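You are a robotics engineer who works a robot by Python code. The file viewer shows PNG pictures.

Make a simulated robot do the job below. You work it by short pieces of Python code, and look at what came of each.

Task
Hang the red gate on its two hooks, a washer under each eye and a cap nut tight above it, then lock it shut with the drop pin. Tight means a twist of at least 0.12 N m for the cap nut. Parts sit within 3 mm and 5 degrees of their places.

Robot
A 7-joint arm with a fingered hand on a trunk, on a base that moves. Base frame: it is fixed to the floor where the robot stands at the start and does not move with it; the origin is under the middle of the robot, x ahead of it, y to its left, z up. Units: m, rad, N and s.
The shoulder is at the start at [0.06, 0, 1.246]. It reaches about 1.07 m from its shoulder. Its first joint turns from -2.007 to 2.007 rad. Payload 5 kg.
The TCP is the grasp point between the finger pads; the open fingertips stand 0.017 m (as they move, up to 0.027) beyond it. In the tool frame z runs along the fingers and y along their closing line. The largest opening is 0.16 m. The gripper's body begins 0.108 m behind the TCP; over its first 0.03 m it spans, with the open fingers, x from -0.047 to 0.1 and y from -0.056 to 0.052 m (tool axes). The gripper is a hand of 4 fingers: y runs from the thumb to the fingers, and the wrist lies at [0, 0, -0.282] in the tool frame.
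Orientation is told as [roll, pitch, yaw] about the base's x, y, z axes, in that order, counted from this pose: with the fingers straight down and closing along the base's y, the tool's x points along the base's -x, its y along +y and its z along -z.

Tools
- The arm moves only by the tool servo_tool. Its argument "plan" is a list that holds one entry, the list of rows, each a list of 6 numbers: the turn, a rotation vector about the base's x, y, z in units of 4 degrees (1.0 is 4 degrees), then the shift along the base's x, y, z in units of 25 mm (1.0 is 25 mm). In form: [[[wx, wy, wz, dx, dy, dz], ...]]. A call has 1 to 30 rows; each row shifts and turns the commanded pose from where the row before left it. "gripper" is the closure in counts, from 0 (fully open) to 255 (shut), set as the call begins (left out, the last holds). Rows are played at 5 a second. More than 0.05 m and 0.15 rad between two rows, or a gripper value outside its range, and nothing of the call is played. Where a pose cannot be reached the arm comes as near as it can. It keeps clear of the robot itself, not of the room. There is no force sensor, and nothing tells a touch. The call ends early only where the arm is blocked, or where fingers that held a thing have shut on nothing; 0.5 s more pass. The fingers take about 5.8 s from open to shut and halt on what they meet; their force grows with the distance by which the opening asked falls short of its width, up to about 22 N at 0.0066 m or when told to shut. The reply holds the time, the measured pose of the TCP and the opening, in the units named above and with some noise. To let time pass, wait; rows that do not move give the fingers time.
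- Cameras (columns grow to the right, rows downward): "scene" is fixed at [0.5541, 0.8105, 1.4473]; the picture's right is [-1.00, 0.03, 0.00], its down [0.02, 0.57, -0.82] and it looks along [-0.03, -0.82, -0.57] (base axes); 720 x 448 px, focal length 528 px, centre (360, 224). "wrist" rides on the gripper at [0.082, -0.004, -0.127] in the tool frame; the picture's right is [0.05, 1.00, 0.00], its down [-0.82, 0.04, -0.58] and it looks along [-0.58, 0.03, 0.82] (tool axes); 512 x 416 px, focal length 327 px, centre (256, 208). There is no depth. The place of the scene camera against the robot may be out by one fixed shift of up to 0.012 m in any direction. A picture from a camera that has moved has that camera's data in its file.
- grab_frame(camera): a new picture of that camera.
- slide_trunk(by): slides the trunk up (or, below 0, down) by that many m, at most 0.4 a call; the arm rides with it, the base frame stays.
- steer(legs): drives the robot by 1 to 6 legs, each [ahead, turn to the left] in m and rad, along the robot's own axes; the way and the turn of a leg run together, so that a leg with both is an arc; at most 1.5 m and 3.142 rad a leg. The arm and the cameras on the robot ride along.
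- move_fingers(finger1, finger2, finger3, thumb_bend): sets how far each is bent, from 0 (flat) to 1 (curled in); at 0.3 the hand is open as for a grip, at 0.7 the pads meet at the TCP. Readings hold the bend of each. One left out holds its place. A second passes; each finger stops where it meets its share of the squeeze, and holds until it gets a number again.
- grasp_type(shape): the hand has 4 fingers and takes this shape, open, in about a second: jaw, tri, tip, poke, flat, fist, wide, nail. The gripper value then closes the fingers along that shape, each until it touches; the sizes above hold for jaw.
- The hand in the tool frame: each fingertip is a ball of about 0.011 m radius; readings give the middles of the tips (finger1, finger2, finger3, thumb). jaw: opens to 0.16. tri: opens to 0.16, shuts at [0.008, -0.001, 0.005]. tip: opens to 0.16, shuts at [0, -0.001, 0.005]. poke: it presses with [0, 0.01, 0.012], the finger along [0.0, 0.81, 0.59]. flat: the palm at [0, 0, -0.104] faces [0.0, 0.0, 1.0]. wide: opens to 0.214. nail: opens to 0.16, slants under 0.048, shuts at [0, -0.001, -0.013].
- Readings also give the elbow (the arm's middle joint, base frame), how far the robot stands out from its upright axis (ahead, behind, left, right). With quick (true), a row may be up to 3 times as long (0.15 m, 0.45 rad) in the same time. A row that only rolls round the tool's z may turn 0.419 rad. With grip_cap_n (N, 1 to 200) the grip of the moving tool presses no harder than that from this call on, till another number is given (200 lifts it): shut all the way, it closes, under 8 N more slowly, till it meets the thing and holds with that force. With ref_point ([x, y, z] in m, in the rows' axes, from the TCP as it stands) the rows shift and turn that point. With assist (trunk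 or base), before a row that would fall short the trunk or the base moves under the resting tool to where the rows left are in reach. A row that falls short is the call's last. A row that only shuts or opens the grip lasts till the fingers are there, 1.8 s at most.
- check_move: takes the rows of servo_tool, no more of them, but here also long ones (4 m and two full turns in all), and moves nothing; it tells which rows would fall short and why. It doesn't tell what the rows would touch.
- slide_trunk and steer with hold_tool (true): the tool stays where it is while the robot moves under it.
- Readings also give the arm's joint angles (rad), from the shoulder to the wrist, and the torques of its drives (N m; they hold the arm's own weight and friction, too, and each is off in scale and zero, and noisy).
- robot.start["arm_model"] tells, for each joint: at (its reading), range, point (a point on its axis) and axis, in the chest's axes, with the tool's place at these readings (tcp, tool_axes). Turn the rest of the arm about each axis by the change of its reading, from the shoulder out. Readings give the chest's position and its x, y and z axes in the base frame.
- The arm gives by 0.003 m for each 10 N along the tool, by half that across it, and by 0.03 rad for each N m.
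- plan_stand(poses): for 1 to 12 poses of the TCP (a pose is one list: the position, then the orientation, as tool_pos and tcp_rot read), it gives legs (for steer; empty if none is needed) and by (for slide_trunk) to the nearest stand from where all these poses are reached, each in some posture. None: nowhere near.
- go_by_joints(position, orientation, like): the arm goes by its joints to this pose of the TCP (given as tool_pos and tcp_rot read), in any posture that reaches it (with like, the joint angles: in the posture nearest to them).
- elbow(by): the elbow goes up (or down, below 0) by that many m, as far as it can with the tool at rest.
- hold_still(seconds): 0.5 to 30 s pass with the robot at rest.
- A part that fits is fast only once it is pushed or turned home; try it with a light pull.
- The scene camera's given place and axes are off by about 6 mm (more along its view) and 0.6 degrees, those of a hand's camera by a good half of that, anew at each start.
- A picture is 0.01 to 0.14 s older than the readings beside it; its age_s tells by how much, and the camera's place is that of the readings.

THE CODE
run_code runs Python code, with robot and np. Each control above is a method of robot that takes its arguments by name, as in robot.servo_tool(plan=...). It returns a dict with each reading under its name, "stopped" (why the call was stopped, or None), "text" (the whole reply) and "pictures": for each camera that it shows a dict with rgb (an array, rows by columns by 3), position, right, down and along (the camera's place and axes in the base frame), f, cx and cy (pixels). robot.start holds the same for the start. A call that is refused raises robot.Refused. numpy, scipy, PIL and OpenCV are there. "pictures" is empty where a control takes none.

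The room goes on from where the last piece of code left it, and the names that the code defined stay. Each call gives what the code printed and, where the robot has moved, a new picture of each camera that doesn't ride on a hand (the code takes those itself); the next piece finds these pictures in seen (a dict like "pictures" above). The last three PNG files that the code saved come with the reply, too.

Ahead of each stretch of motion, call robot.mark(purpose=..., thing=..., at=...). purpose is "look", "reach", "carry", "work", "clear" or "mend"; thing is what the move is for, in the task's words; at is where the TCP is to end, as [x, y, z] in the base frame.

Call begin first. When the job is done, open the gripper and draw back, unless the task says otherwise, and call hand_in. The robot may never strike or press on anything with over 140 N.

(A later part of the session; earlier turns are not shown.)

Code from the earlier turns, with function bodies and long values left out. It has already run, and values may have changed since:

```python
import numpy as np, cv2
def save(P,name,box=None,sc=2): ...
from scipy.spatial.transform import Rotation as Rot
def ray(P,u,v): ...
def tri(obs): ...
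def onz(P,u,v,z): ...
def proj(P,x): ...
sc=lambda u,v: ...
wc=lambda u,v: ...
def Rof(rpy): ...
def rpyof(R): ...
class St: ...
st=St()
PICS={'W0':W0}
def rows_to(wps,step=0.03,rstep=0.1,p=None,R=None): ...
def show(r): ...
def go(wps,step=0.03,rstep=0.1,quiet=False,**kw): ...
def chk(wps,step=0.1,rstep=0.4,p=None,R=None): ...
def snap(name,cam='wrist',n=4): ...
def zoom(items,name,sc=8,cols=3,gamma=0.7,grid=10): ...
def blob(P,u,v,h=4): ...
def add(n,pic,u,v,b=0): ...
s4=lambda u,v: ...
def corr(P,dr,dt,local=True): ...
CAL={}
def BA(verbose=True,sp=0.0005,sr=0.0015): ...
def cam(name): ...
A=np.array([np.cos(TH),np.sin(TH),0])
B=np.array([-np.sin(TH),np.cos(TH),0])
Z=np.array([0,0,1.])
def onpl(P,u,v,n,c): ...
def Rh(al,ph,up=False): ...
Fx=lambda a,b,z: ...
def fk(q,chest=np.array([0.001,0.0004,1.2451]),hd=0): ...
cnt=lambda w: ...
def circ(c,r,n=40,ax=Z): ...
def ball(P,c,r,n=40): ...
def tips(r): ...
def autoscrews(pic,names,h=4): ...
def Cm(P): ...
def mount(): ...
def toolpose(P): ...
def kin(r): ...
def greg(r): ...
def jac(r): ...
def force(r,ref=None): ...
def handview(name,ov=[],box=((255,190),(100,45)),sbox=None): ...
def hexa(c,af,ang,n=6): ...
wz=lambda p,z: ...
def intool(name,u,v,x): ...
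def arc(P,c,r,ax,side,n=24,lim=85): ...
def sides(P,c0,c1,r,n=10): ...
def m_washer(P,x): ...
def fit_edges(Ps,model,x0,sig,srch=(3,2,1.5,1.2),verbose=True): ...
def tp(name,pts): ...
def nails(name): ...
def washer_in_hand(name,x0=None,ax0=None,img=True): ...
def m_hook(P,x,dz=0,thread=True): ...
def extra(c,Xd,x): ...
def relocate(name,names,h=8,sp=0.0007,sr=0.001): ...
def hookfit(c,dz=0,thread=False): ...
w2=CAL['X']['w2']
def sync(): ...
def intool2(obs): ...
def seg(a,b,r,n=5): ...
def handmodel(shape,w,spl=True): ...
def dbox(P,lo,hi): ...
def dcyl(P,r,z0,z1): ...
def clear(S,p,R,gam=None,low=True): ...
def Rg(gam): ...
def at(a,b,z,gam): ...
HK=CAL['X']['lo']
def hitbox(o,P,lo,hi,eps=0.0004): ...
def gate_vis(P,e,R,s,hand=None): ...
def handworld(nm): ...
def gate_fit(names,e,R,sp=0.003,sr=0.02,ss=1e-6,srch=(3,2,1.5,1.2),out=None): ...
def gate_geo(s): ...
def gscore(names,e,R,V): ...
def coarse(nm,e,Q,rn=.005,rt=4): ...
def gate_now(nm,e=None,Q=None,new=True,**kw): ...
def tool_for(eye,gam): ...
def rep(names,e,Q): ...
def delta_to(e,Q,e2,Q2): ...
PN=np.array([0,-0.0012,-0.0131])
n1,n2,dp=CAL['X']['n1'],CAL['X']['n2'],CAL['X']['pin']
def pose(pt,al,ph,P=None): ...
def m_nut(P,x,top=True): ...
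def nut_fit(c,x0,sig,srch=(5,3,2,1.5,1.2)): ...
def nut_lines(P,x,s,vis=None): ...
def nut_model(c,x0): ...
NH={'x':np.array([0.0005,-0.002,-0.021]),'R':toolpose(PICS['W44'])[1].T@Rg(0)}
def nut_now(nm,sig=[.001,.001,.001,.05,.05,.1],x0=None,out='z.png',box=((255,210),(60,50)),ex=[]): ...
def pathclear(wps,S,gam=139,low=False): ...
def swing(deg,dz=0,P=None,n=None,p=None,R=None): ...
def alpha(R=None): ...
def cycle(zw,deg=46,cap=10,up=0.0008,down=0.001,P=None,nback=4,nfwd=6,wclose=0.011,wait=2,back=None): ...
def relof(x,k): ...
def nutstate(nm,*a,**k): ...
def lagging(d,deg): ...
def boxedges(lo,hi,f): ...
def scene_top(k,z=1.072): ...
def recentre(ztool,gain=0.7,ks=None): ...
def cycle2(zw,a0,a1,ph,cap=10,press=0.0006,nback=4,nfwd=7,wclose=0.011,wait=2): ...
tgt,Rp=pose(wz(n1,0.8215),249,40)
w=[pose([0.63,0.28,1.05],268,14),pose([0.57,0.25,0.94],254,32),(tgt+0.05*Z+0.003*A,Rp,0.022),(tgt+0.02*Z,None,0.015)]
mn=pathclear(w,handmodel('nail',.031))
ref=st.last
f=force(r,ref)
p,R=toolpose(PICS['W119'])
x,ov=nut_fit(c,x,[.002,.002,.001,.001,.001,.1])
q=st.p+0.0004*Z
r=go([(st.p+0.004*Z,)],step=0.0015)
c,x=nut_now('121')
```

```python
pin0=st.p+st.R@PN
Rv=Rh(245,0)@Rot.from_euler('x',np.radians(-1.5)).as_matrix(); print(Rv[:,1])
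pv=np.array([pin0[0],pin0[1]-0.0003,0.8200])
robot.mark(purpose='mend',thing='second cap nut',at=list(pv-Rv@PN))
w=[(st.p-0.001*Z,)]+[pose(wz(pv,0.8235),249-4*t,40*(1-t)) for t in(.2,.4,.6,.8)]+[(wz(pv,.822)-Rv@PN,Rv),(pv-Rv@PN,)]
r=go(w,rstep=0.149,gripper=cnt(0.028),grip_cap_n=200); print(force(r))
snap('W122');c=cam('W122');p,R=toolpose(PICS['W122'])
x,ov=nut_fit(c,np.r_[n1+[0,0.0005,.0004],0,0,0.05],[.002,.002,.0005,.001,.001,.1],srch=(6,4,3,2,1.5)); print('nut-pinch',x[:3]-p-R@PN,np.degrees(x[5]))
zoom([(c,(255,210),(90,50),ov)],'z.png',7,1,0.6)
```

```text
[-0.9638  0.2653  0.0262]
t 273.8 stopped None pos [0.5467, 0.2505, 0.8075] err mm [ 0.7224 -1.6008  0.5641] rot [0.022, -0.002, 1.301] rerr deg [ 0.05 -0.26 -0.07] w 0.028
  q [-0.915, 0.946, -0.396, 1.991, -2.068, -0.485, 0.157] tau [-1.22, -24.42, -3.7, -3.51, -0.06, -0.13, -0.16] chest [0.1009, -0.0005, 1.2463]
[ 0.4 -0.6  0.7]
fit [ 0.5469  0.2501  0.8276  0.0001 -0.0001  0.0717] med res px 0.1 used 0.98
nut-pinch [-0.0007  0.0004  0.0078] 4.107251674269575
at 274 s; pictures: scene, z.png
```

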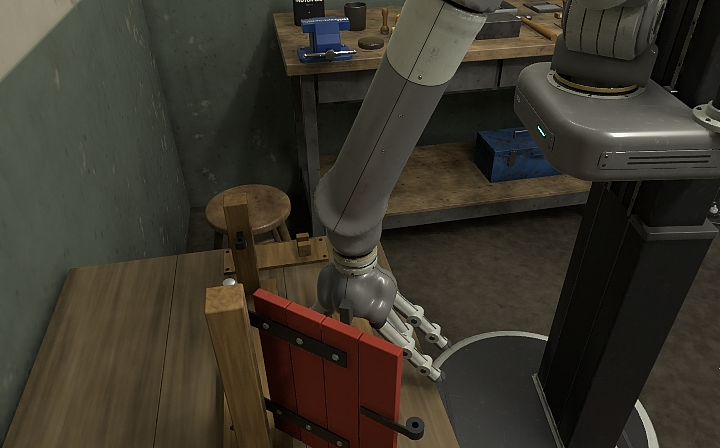

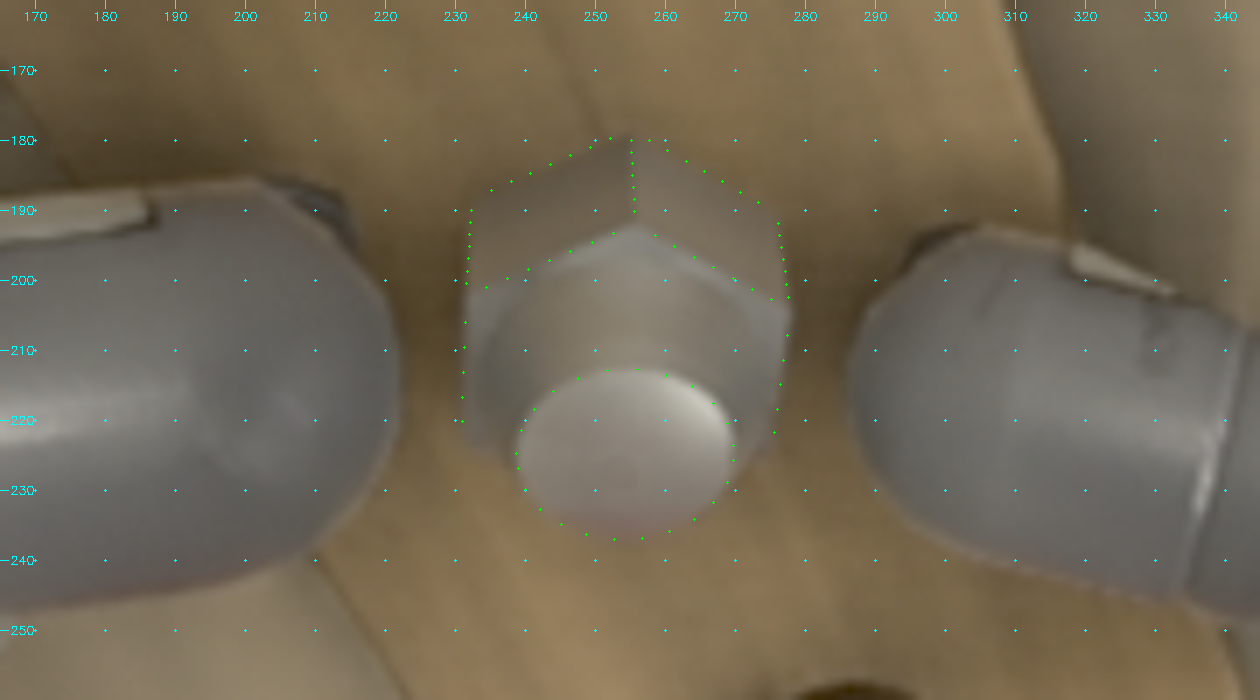

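```python
import inspect
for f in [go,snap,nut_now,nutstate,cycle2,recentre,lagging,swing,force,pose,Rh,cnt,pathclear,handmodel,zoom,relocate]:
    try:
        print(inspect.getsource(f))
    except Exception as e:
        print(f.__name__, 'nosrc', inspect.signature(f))
print(st.p, st.R)
print({k:v for k,v in st.last.items() if k not in ('pictures','text')})
snap('W123')
from PIL import Image
Image.fromarray(PICS['W123']['rgb']).resize((1024,832)).save('w.png')
```

```text
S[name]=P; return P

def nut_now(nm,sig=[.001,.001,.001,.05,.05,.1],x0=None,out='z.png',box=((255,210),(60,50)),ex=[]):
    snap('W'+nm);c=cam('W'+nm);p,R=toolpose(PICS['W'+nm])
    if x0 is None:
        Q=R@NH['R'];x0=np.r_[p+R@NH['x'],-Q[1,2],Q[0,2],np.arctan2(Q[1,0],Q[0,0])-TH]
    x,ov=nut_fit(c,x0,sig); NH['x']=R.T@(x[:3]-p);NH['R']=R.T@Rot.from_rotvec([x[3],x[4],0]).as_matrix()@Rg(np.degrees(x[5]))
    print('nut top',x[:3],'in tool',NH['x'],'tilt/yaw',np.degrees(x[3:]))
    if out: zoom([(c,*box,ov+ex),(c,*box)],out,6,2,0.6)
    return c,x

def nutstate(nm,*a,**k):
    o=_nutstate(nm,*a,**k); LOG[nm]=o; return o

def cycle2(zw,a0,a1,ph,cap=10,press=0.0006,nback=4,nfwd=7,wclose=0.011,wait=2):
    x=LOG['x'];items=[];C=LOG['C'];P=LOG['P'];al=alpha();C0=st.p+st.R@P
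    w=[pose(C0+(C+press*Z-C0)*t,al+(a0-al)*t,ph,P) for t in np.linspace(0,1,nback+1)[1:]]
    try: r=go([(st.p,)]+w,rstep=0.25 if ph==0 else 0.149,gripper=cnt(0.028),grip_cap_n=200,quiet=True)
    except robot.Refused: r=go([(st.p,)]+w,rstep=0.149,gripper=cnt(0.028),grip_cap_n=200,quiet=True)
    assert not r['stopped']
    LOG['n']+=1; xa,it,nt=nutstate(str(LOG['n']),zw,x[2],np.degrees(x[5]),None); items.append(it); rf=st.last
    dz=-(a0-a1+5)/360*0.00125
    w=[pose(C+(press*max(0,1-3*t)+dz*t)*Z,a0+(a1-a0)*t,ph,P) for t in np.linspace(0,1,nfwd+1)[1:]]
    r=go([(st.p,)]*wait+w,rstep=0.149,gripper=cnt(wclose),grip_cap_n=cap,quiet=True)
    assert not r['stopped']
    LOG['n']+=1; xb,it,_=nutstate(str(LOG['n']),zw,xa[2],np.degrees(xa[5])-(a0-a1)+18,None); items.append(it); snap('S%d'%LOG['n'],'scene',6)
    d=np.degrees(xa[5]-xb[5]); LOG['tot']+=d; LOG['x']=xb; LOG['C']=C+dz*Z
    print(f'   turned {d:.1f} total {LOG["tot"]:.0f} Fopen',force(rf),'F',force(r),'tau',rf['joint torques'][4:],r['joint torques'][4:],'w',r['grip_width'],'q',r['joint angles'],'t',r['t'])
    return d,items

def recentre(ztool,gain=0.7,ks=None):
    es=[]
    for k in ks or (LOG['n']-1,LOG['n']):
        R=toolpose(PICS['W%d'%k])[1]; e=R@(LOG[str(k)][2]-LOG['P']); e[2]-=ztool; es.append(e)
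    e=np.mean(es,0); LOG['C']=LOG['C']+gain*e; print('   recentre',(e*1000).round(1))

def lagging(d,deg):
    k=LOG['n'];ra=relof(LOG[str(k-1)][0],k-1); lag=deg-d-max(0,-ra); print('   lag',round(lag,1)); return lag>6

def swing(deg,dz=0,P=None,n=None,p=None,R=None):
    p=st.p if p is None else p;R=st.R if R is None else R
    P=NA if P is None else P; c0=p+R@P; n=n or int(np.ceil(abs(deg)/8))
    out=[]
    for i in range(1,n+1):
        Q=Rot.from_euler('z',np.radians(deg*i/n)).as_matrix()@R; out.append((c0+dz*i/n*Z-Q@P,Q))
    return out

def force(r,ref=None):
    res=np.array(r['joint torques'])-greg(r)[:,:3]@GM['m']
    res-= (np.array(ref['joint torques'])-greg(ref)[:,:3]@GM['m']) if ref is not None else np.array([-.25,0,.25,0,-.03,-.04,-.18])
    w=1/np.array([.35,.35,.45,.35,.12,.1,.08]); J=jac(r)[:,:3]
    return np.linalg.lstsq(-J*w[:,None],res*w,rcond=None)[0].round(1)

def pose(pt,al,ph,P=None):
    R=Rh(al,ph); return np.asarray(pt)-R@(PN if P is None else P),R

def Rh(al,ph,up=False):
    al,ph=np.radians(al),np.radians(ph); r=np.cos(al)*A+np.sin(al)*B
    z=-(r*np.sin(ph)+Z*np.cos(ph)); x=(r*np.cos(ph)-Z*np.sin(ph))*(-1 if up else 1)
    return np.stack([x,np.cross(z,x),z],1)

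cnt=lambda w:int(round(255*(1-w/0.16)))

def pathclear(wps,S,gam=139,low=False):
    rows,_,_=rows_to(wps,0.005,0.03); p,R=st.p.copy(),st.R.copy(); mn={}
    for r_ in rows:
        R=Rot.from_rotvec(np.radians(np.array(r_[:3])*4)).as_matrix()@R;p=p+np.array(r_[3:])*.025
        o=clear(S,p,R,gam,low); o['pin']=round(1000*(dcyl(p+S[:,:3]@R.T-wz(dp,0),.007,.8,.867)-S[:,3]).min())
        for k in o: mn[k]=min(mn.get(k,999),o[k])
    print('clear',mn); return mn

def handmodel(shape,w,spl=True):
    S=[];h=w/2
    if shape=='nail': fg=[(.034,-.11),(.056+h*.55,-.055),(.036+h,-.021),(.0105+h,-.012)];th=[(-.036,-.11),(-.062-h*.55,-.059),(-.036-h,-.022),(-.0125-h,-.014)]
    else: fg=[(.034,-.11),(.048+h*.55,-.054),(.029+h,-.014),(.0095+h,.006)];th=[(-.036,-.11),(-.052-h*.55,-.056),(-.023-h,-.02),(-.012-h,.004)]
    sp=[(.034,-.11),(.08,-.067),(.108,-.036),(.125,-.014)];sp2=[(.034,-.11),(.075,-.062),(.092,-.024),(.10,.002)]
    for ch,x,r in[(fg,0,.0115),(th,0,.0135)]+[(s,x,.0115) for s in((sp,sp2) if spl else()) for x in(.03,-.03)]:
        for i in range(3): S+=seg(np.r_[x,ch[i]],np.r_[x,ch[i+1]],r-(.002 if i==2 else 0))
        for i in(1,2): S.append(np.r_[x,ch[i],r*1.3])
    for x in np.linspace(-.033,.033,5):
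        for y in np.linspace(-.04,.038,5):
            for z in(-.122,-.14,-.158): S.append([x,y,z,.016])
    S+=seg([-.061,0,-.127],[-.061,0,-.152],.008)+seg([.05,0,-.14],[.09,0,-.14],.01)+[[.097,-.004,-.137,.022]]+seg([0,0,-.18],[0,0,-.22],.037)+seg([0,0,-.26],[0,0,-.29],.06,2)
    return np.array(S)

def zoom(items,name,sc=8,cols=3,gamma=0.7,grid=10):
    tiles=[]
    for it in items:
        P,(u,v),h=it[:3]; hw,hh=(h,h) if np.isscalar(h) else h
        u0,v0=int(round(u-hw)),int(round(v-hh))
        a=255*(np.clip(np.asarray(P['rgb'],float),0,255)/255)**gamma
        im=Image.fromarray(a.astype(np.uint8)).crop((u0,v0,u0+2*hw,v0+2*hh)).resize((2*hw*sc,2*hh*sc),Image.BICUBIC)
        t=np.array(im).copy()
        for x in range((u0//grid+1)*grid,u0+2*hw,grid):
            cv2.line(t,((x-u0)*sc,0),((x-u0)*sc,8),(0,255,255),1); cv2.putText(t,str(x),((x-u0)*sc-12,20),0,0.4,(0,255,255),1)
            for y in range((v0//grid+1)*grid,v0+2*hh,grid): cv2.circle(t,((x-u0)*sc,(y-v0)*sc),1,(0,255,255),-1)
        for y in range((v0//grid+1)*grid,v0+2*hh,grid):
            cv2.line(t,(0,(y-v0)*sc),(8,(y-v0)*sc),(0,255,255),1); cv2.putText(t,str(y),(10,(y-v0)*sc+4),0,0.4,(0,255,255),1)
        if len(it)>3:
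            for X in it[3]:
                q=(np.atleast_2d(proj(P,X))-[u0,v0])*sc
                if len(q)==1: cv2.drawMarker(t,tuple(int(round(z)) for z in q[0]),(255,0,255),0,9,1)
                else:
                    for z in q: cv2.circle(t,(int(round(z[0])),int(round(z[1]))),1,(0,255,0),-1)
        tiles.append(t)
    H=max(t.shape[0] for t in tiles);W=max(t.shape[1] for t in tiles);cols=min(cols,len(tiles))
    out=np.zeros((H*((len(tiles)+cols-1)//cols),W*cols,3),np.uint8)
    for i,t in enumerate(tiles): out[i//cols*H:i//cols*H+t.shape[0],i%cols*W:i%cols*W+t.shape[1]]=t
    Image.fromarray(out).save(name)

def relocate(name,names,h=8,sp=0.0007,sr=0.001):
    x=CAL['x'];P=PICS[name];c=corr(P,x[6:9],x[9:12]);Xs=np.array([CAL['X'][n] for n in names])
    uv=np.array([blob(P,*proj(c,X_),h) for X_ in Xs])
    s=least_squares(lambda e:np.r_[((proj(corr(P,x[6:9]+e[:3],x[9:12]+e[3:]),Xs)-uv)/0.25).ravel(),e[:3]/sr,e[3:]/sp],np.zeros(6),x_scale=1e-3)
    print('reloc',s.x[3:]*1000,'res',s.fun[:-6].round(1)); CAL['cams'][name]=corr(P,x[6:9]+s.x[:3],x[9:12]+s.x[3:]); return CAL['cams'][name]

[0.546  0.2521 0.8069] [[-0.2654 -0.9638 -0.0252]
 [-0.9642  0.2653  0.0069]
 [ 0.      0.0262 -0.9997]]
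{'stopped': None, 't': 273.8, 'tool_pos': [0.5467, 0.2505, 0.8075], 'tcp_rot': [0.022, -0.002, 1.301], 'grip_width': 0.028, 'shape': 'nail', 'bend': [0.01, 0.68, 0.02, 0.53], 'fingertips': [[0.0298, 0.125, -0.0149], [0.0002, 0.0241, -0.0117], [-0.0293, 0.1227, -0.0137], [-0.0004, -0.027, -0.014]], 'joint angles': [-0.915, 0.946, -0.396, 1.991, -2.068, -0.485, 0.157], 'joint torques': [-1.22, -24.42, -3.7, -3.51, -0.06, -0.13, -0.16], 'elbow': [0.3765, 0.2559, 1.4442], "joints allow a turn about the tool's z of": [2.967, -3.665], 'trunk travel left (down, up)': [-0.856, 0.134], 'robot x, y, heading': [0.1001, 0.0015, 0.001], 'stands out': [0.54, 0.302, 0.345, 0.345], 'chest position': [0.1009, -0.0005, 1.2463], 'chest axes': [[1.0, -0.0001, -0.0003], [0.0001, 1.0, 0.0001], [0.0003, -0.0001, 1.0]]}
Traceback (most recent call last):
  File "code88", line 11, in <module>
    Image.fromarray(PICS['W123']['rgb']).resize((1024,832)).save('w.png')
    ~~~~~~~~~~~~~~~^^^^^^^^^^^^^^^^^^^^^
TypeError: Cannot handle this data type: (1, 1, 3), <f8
at 274 s; pictures: none, as the robot has not moved
```

```python
Image.fromarray(np.clip(PICS['W123']['rgb'],0,255).astype(np.uint8)).resize((1024,832)).save('w.png')
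snap('S123','scene',4)
Image.fromarray(np.clip(PICS['S123']['rgb'],0,255).astype(np.uint8)).resize((1440,896)).save('s.png')
```

```text
at 274 s; pictures: w.png, s.png
```

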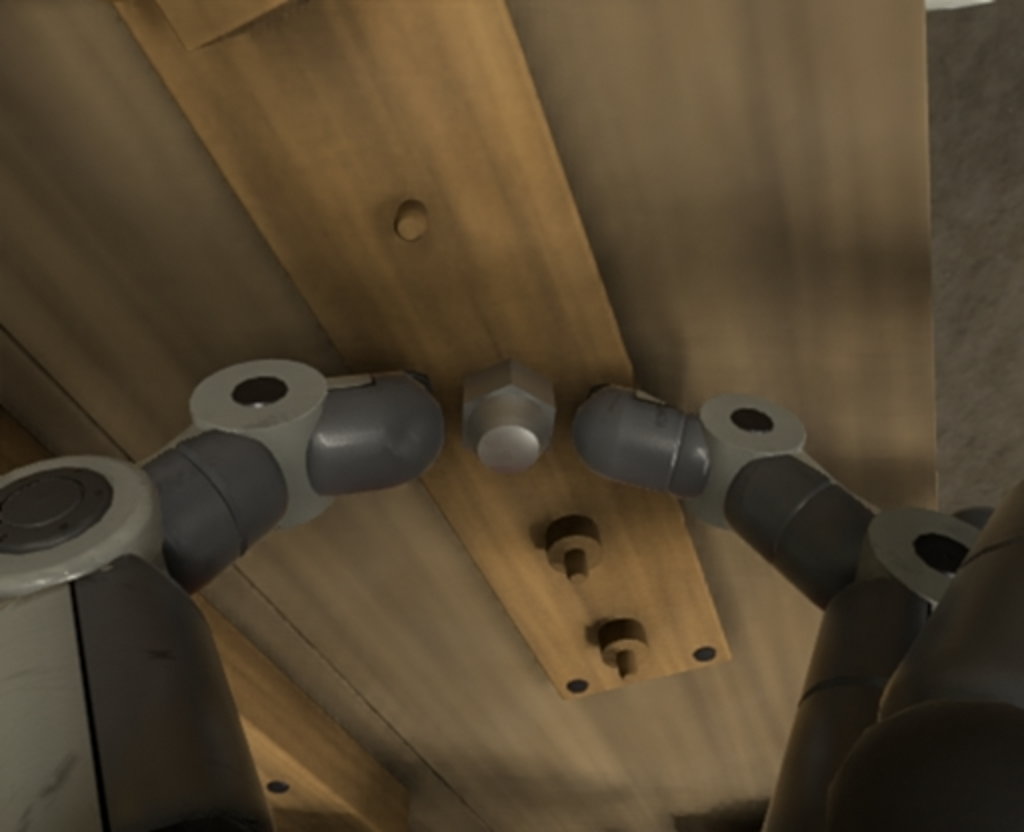

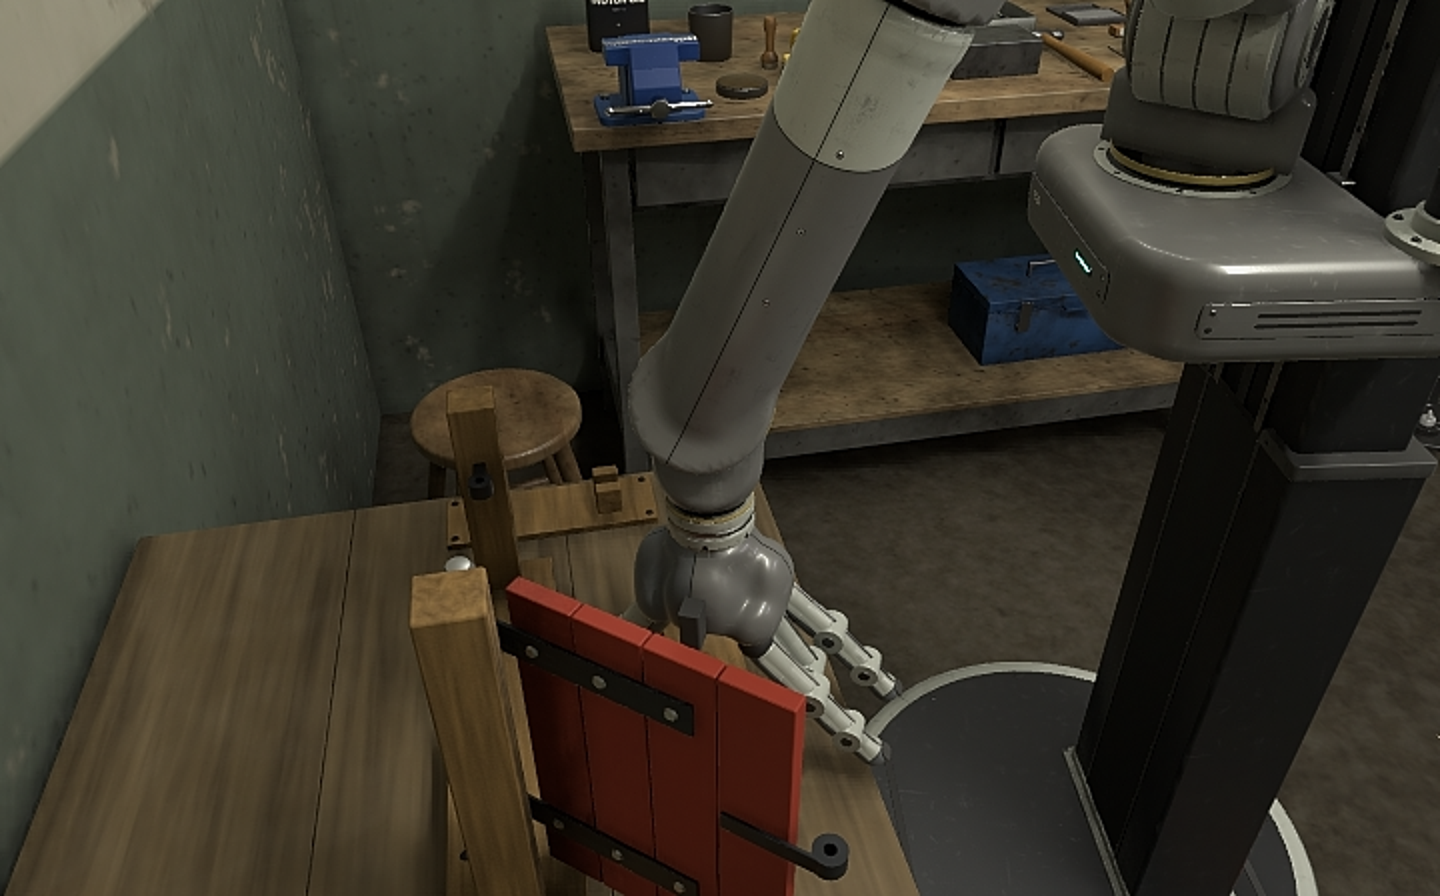

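```python
robot.mark(purpose='mend',thing='lower cap nut',at=[float(v) for v in st.p])
r=go([(st.p,)]*5,gripper=cnt(0.0125),grip_cap_n=5)
print(force(r))
c,x=nut_now('124',x0=np.r_[n1[0],n1[1],0.828,0,0,np.radians(4)])
print(n1,w2)
```

```text
t 275.9 stopped None pos [0.5463, 0.2508, 0.8079] err mm [ 0.3224 -1.3008  0.9641] rot [0.022, -0.003, 1.301] rerr deg [ 0.1  -0.28 -0.07] w 0.0153
  q [-0.915, 0.946, -0.394, 1.993, -2.066, -0.485, 0.157] tau [-0.39, -23.8, -4.04, -4.02, -0.18, -0.16, -0.1] chest [0.1006, -0.0003, 1.2463]
[ 0.  -0.   1.3]
fit [0.5477 0.25   0.8275 0.0113 0.0178 0.0759] med res px 0.1 used 0.95
nut top [0.5477 0.25   0.8275] in tool [-0.0001 -0.0015 -0.0204] tilt/yaw [0.6475 1.0198 4.3494]
[0.5475 0.2508 0.828 ] [0.5396 0.2985 0.8199]
at 276 s; pictures: scene, z.png
```

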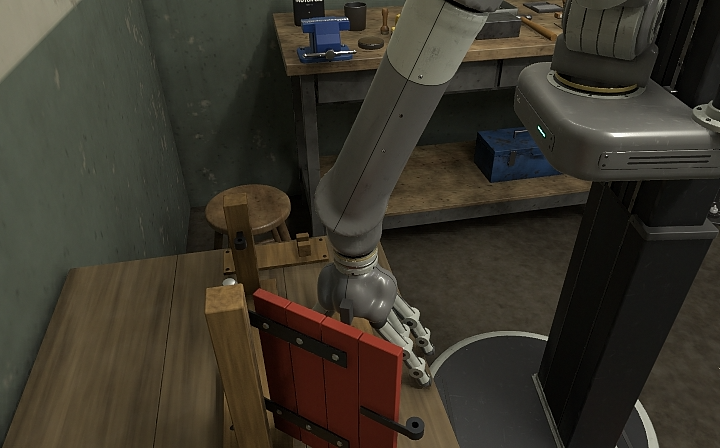

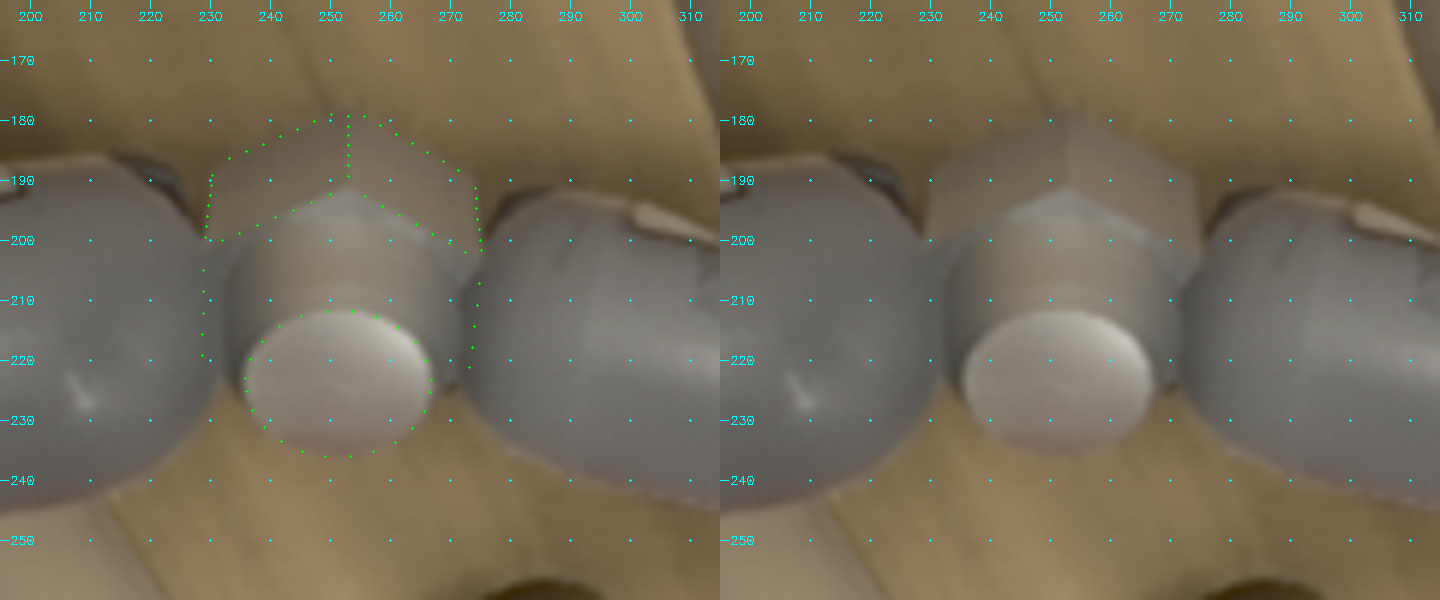

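```python
d=wz(w2-n1,0)
p0=st.p.copy()
w=[(p0+0.012*Z,None,0.006),(p0+0.022*Z+d*0.1,None,0.012),(p0+0.024*Z+d*0.6,None,0.015),(p0+0.023*Z+d,None,0.012)]
pathclear(w,handmodel('nail',.018),139,True)
robot.mark(purpose='mend',thing='lower cap nut',at=[float(v) for v in p0+d+0.0086*Z])
r=go(w)
print(force(r))
ex=[circ(wz(w2,0.8168),0.007,Z) ,circ(wz(w2,0.825),0.00275,Z)] 
c,x=nut_now('125',box=((255,200),(60,70)),ex=ex)
```

```text
clear {'post': 103, 'lpost': 129, 'sill': 52, 'uphook': 90, 'gate': 71, 'pin': 66}
t 277.7 stopped None pos [0.5373, 0.2992, 0.8311] err mm [-0.8234 -0.6348  1.1641] rot [0.019, -0.001, 1.302] rerr deg [-0.05 -0.41 -0.01] w 0.0154
  q [-1.051, 0.925, -0.459, 1.95, -2.101, -0.578, 0.347] tau [0.17, -25.09, -5.1, -3.99, -0.04, -0.1, -0.26] chest [0.1004, 0.0001, 1.2463]
[ 0.   0.9 -1.3]
Traceback (most recent call last):
  File "code91", line 8, in <module>
    ex=[circ(wz(w2,0.8168),0.007,Z) ,circ(wz(w2,0.825),0.00275,Z)]
        ~~~~^^^^^^^^^^^^^^^^^^^^^^^
  File "code12", line 3, in circ
    e1=np.cross(ax,[0.3,1,0.01]);e1/=np.linalg.norm(e1);e2=np.cross(ax,e1);t=np.linspace(0,2*np.pi,n,endpoint=False)
                                                                             ~~~~~~~~~~~^^^^^^^^^^^^^^^^^^^^^^^^^^^^
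TypeError: only integer scalar arrays can be converted to a scalar index
at 278 s; pictures: scene
```

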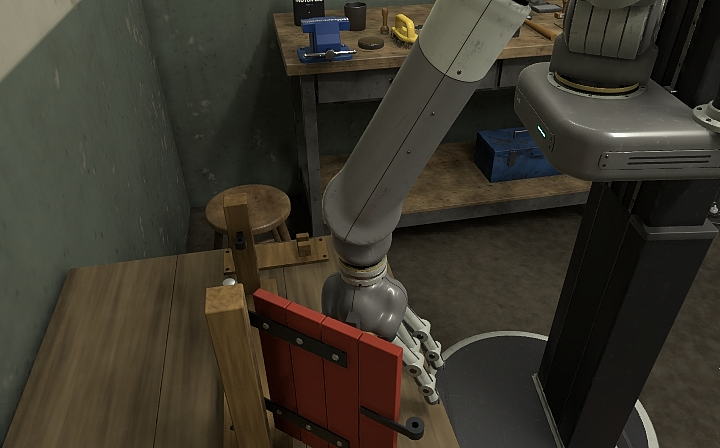

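```python
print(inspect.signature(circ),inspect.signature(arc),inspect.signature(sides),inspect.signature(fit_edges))
ex=[circ(wz(w2,0.8168),0.007) ,circ(wz(w2,0.8082),0.007),circ(wz(w2,0.825),0.00275)] 
c,x=nut_now('125',box=((255,200),(60,70)),ex=ex)
print(CAL['X'].keys())
```

```text
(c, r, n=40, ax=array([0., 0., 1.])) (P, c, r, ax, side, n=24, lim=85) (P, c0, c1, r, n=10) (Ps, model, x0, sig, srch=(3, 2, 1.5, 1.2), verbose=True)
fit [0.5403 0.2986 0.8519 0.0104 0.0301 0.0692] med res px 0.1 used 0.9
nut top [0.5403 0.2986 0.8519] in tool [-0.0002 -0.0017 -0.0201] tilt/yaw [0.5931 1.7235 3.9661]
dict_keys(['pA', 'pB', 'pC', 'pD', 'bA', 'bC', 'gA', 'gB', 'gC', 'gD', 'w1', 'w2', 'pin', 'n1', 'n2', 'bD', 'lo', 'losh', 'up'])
at 278 s; pictures: z.png
```

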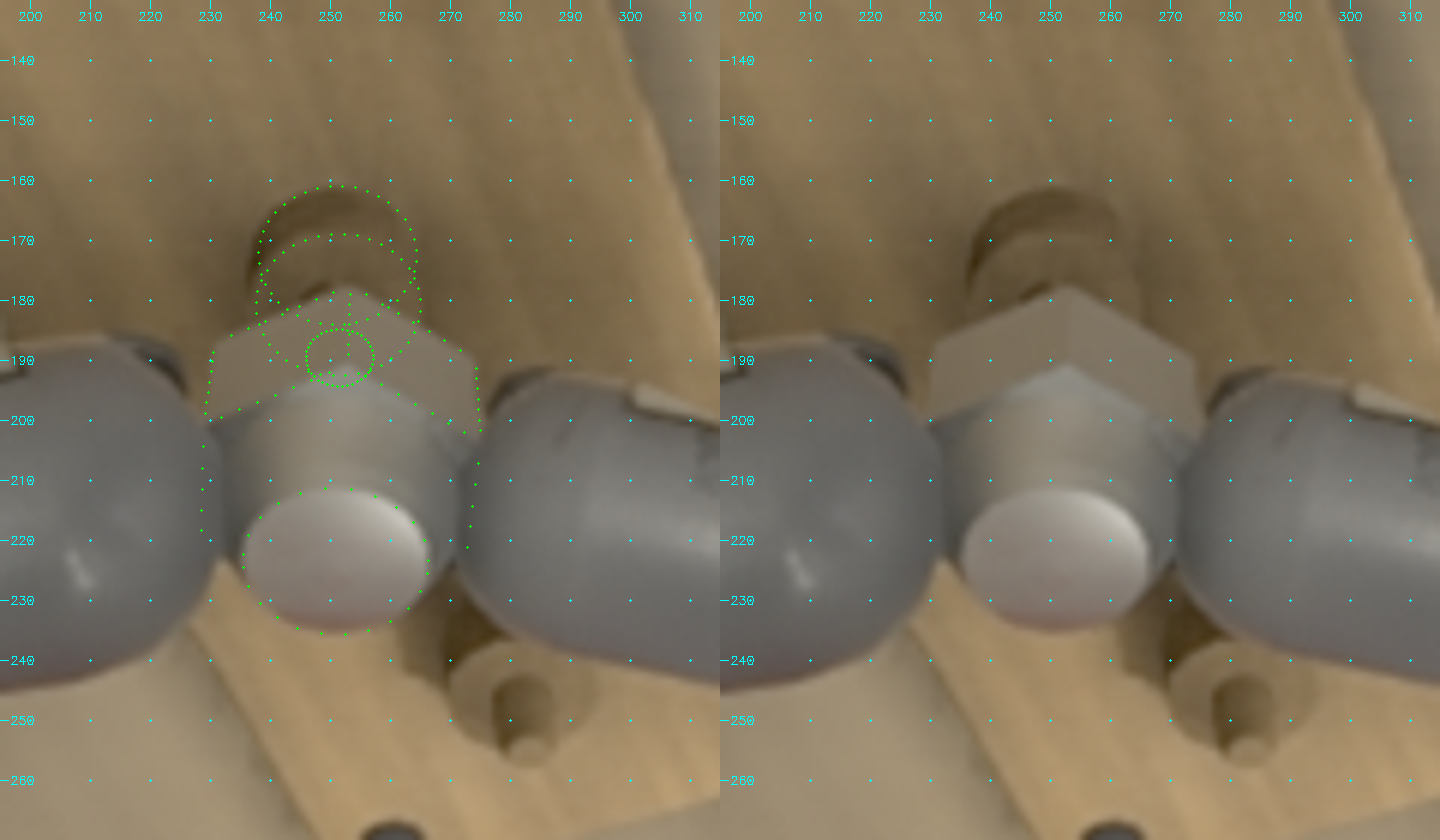

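```python
rf=st.last
p0=st.p.copy()
r=go([(p0+np.array([0.0004,-0.0003,-0.008]),None,0.008),(p0+np.array([0.0004,-0.0003,-0.015]),None,0.004)])
print(force(r),force(r,rf))
c,x=nut_now('126',box=((255,200),(60,70)),ex=ex)
```

```text
t 278.7 stopped None pos [0.5387, 0.2984, 0.8153] err mm [ 0.1766 -1.1348  0.3641] rot [0.019, -0.001, 1.301] rerr deg [-0.05 -0.41 -0.07] w 0.0154
  q [-1.031, 0.958, -0.436, 1.936, -2.084, -0.553, 0.318] tau [-0.56, -25.09, -4.52, -3.67, -0.1, -0.06, -0.22] chest [0.1006, -0.0002, 1.2463]
[ 0.2  0.3 -0.1] [ 0.1 -0.6  1.2]
fit [0.5414 0.297  0.8368 0.0101 0.0297 0.0781] med res px 0.1 used 0.92
nut top [0.5414 0.297  0.8368] in tool [-0.0001 -0.0016 -0.0204] tilt/yaw [0.5775 1.7035 4.4759]
at 279 s; pictures: scene, z.png
```

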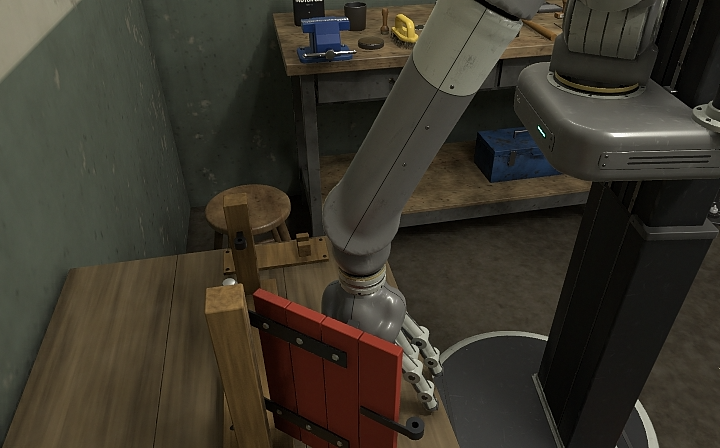

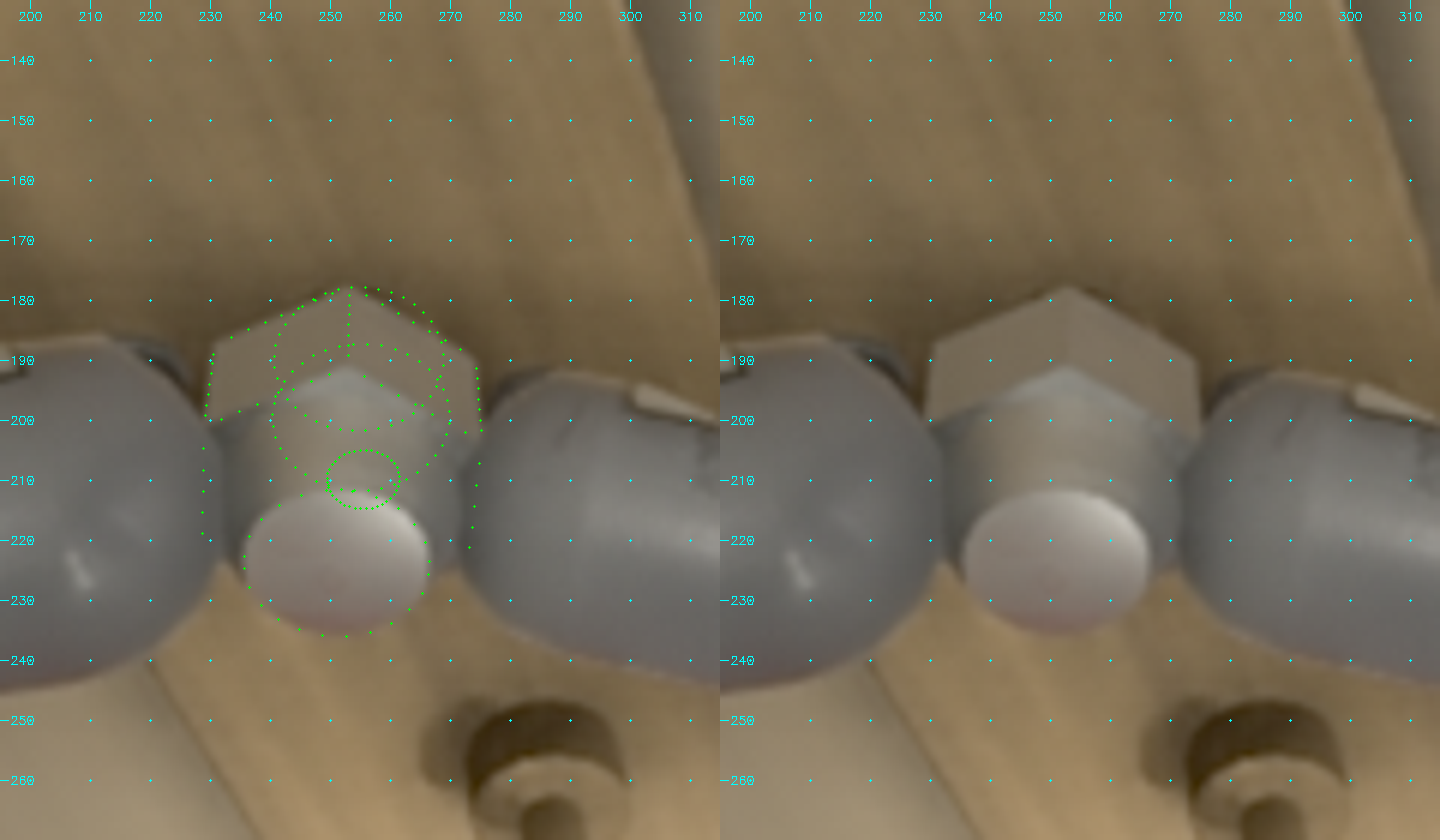

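```python
print(st.last['fingertips'],st.last['bend'])
top=st.p+st.R@NH['x']   # nut top in commanded frame
C=top-0.012*Z
C0=st.p+st.R@PN
print(top,C0)
C[:2]+=[-0.0005,0.0003]
w=[pose(C0+(C-C0)*t,245,40*t) for t in np.linspace(0,1,7)[1:]]
pathclear(w,handmodel('nail',.028),139,True)
print(chk(w))
robot.mark(purpose='mend',thing='lower cap nut',at=[float(v) for v in w[-1][0]])
r=go([(st.p,)]*2+w,rstep=0.149,gripper=cnt(0.028),grip_cap_n=200)
print(force(r),r['fingertips'])
c,x=nut_now('127',x0=np.r_[0.5405,0.298,0.8368,0,0,np.radians(4.4)],sig=[.002,.002,.001,.03,.03,.1])
p,R=toolpose(PICS['W127']); print('nut-pinch',(x[:3]-(p+R@PN))*1000)
```

```text
[[0.0297, 0.0994, 0.0021], [-0.0007, 0.0163, -0.0121], [-0.0306, 0.1008, 0.0027], [-0.0003, -0.0214, -0.0145]] [0.22, 0.72, 0.23, 0.56]
[0.5406 0.299  0.8353] [0.54   0.2991 0.828 ]
clear {'post': 107, 'lpost': 152, 'sill': 51, 'uphook': 97, 'gate': 75, 'pin': 26}
every row is in reach
fingertips at the last pose, as now bent (base frame): [[0.439, 0.312, 0.793], [0.523, 0.303, 0.823], [0.451, 0.356, 0.831], [0.56, 0.292, 0.825]]
{'stopped': None, 'text': 'every row is in reach\nfingertips at the last pose, as now bent (base frame): [[0.439, 0.312, 0.793], [0.523, 0.303, 0.823], [0.451, 0.356, 0.831], [0.56, 0.292, 0.825]]', 'every row is in reach': '', 'fingertips at the last pose, as now bent (base frame)': [[0.439, 0.312, 0.793], [0.523, 0.303, 0.823], [0.451, 0.356, 0.831], [0.56, 0.292, 0.825]], 'pictures': {}}
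t 282.2 stopped None pos [0.5411, 0.3072, 0.8148] err mm [-0.0813 -0.5717  1.5088] rot [-0.01, -0.696, 1.303] rerr deg [-0.23 -0.39 -0.32] w 0.0287
  q [-0.469, 0.998, -0.082, 2.22, -0.606, -0.932, -1.354] tau [-0.5, -22.91, 0.24, -0.67, -0.12, -1.01, -0.08] chest [0.0996, -0.0002, 1.2462]
[0.5 0.1 1. ] [[0.0302, 0.1257, -0.0157], [0.0006, 0.0246, -0.0112], [-0.0302, 0.1191, -0.0095], [-0.0001, -0.0271, -0.0148]]
fit [ 0.541   0.2967  0.8358  0.0375 -0.0038  0.0848] med res px 0.17 used 0.9
nut top [0.541  0.2967 0.8358] in tool [-0.0072 -0.0017 -0.023 ] tilt/yaw [ 2.1459 -0.2184  4.8597]
nut-pinch [ 0.1234 -0.9097 12.1569]
at 282 s; pictures: scene, z.png
```

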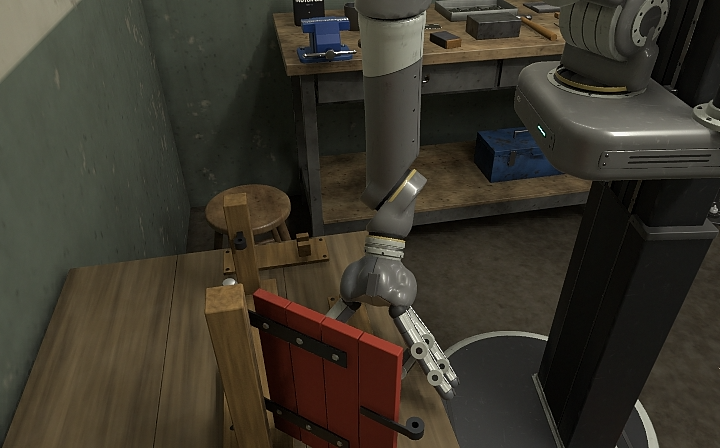

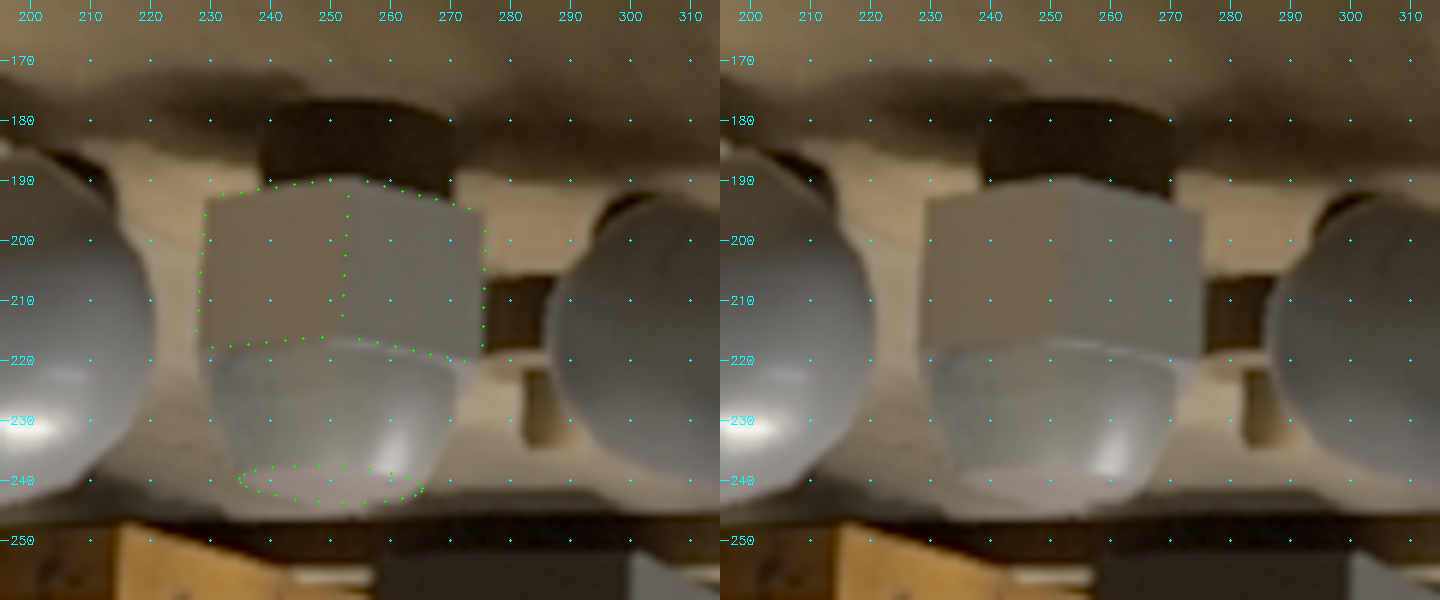

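```python
robot.mark(purpose='carry',thing='lower cap nut',at=[float(v) for v in pose(wz(HK,0.914),315,40)[0]])
p0=st.p+np.array([0,-0.0004,0])
r=go([(p0,)]*5+[(p0+0.004*Z,None,0.002)],gripper=cnt(0.0125),grip_cap_n=6)
print(force(r),r['fingertips'])
c,x=nut_now('128',sig=[.002,.002,.001,.05,.05,.1])
p,R=toolpose(PICS['W128']); print('nut-pinch',(x[:3]-(p+R@PN))*1000)
```

```text
t 284.7 stopped None pos [0.5389, 0.3063, 0.8172] err mm [-2.2813 -1.0717 -0.0912] rot [-0.004, -0.697, 1.305] rerr deg [-0.11 -0.15  0.01] w 0.016
  q [-0.468, 0.988, -0.082, 2.227, -0.621, -0.929, -1.347] tau [0.72, -25.08, -1.05, -2.73, 0.71, -1.14, -0.09] chest [0.0997, -0.0004, 1.2462]
[-3.3  0.6 -0.7] [[0.0298, 0.1096, -0.0031], [0.0001, 0.0167, -0.0123], [-0.03, 0.1046, 0.0013], [-0.0004, -0.0219, -0.0152]]
fit [ 0.5372  0.2964  0.841   0.0743 -0.035   0.062 ] med res px 0.18 used 0.92
nut top [0.5372 0.2964 0.841 ] in tool [-0.007  -0.0014 -0.0242] tilt/yaw [ 4.2544 -2.003   3.5522]
nut-pinch [-0.3257 -1.7408 13.0398]
at 285 s; pictures: scene, z.png
```

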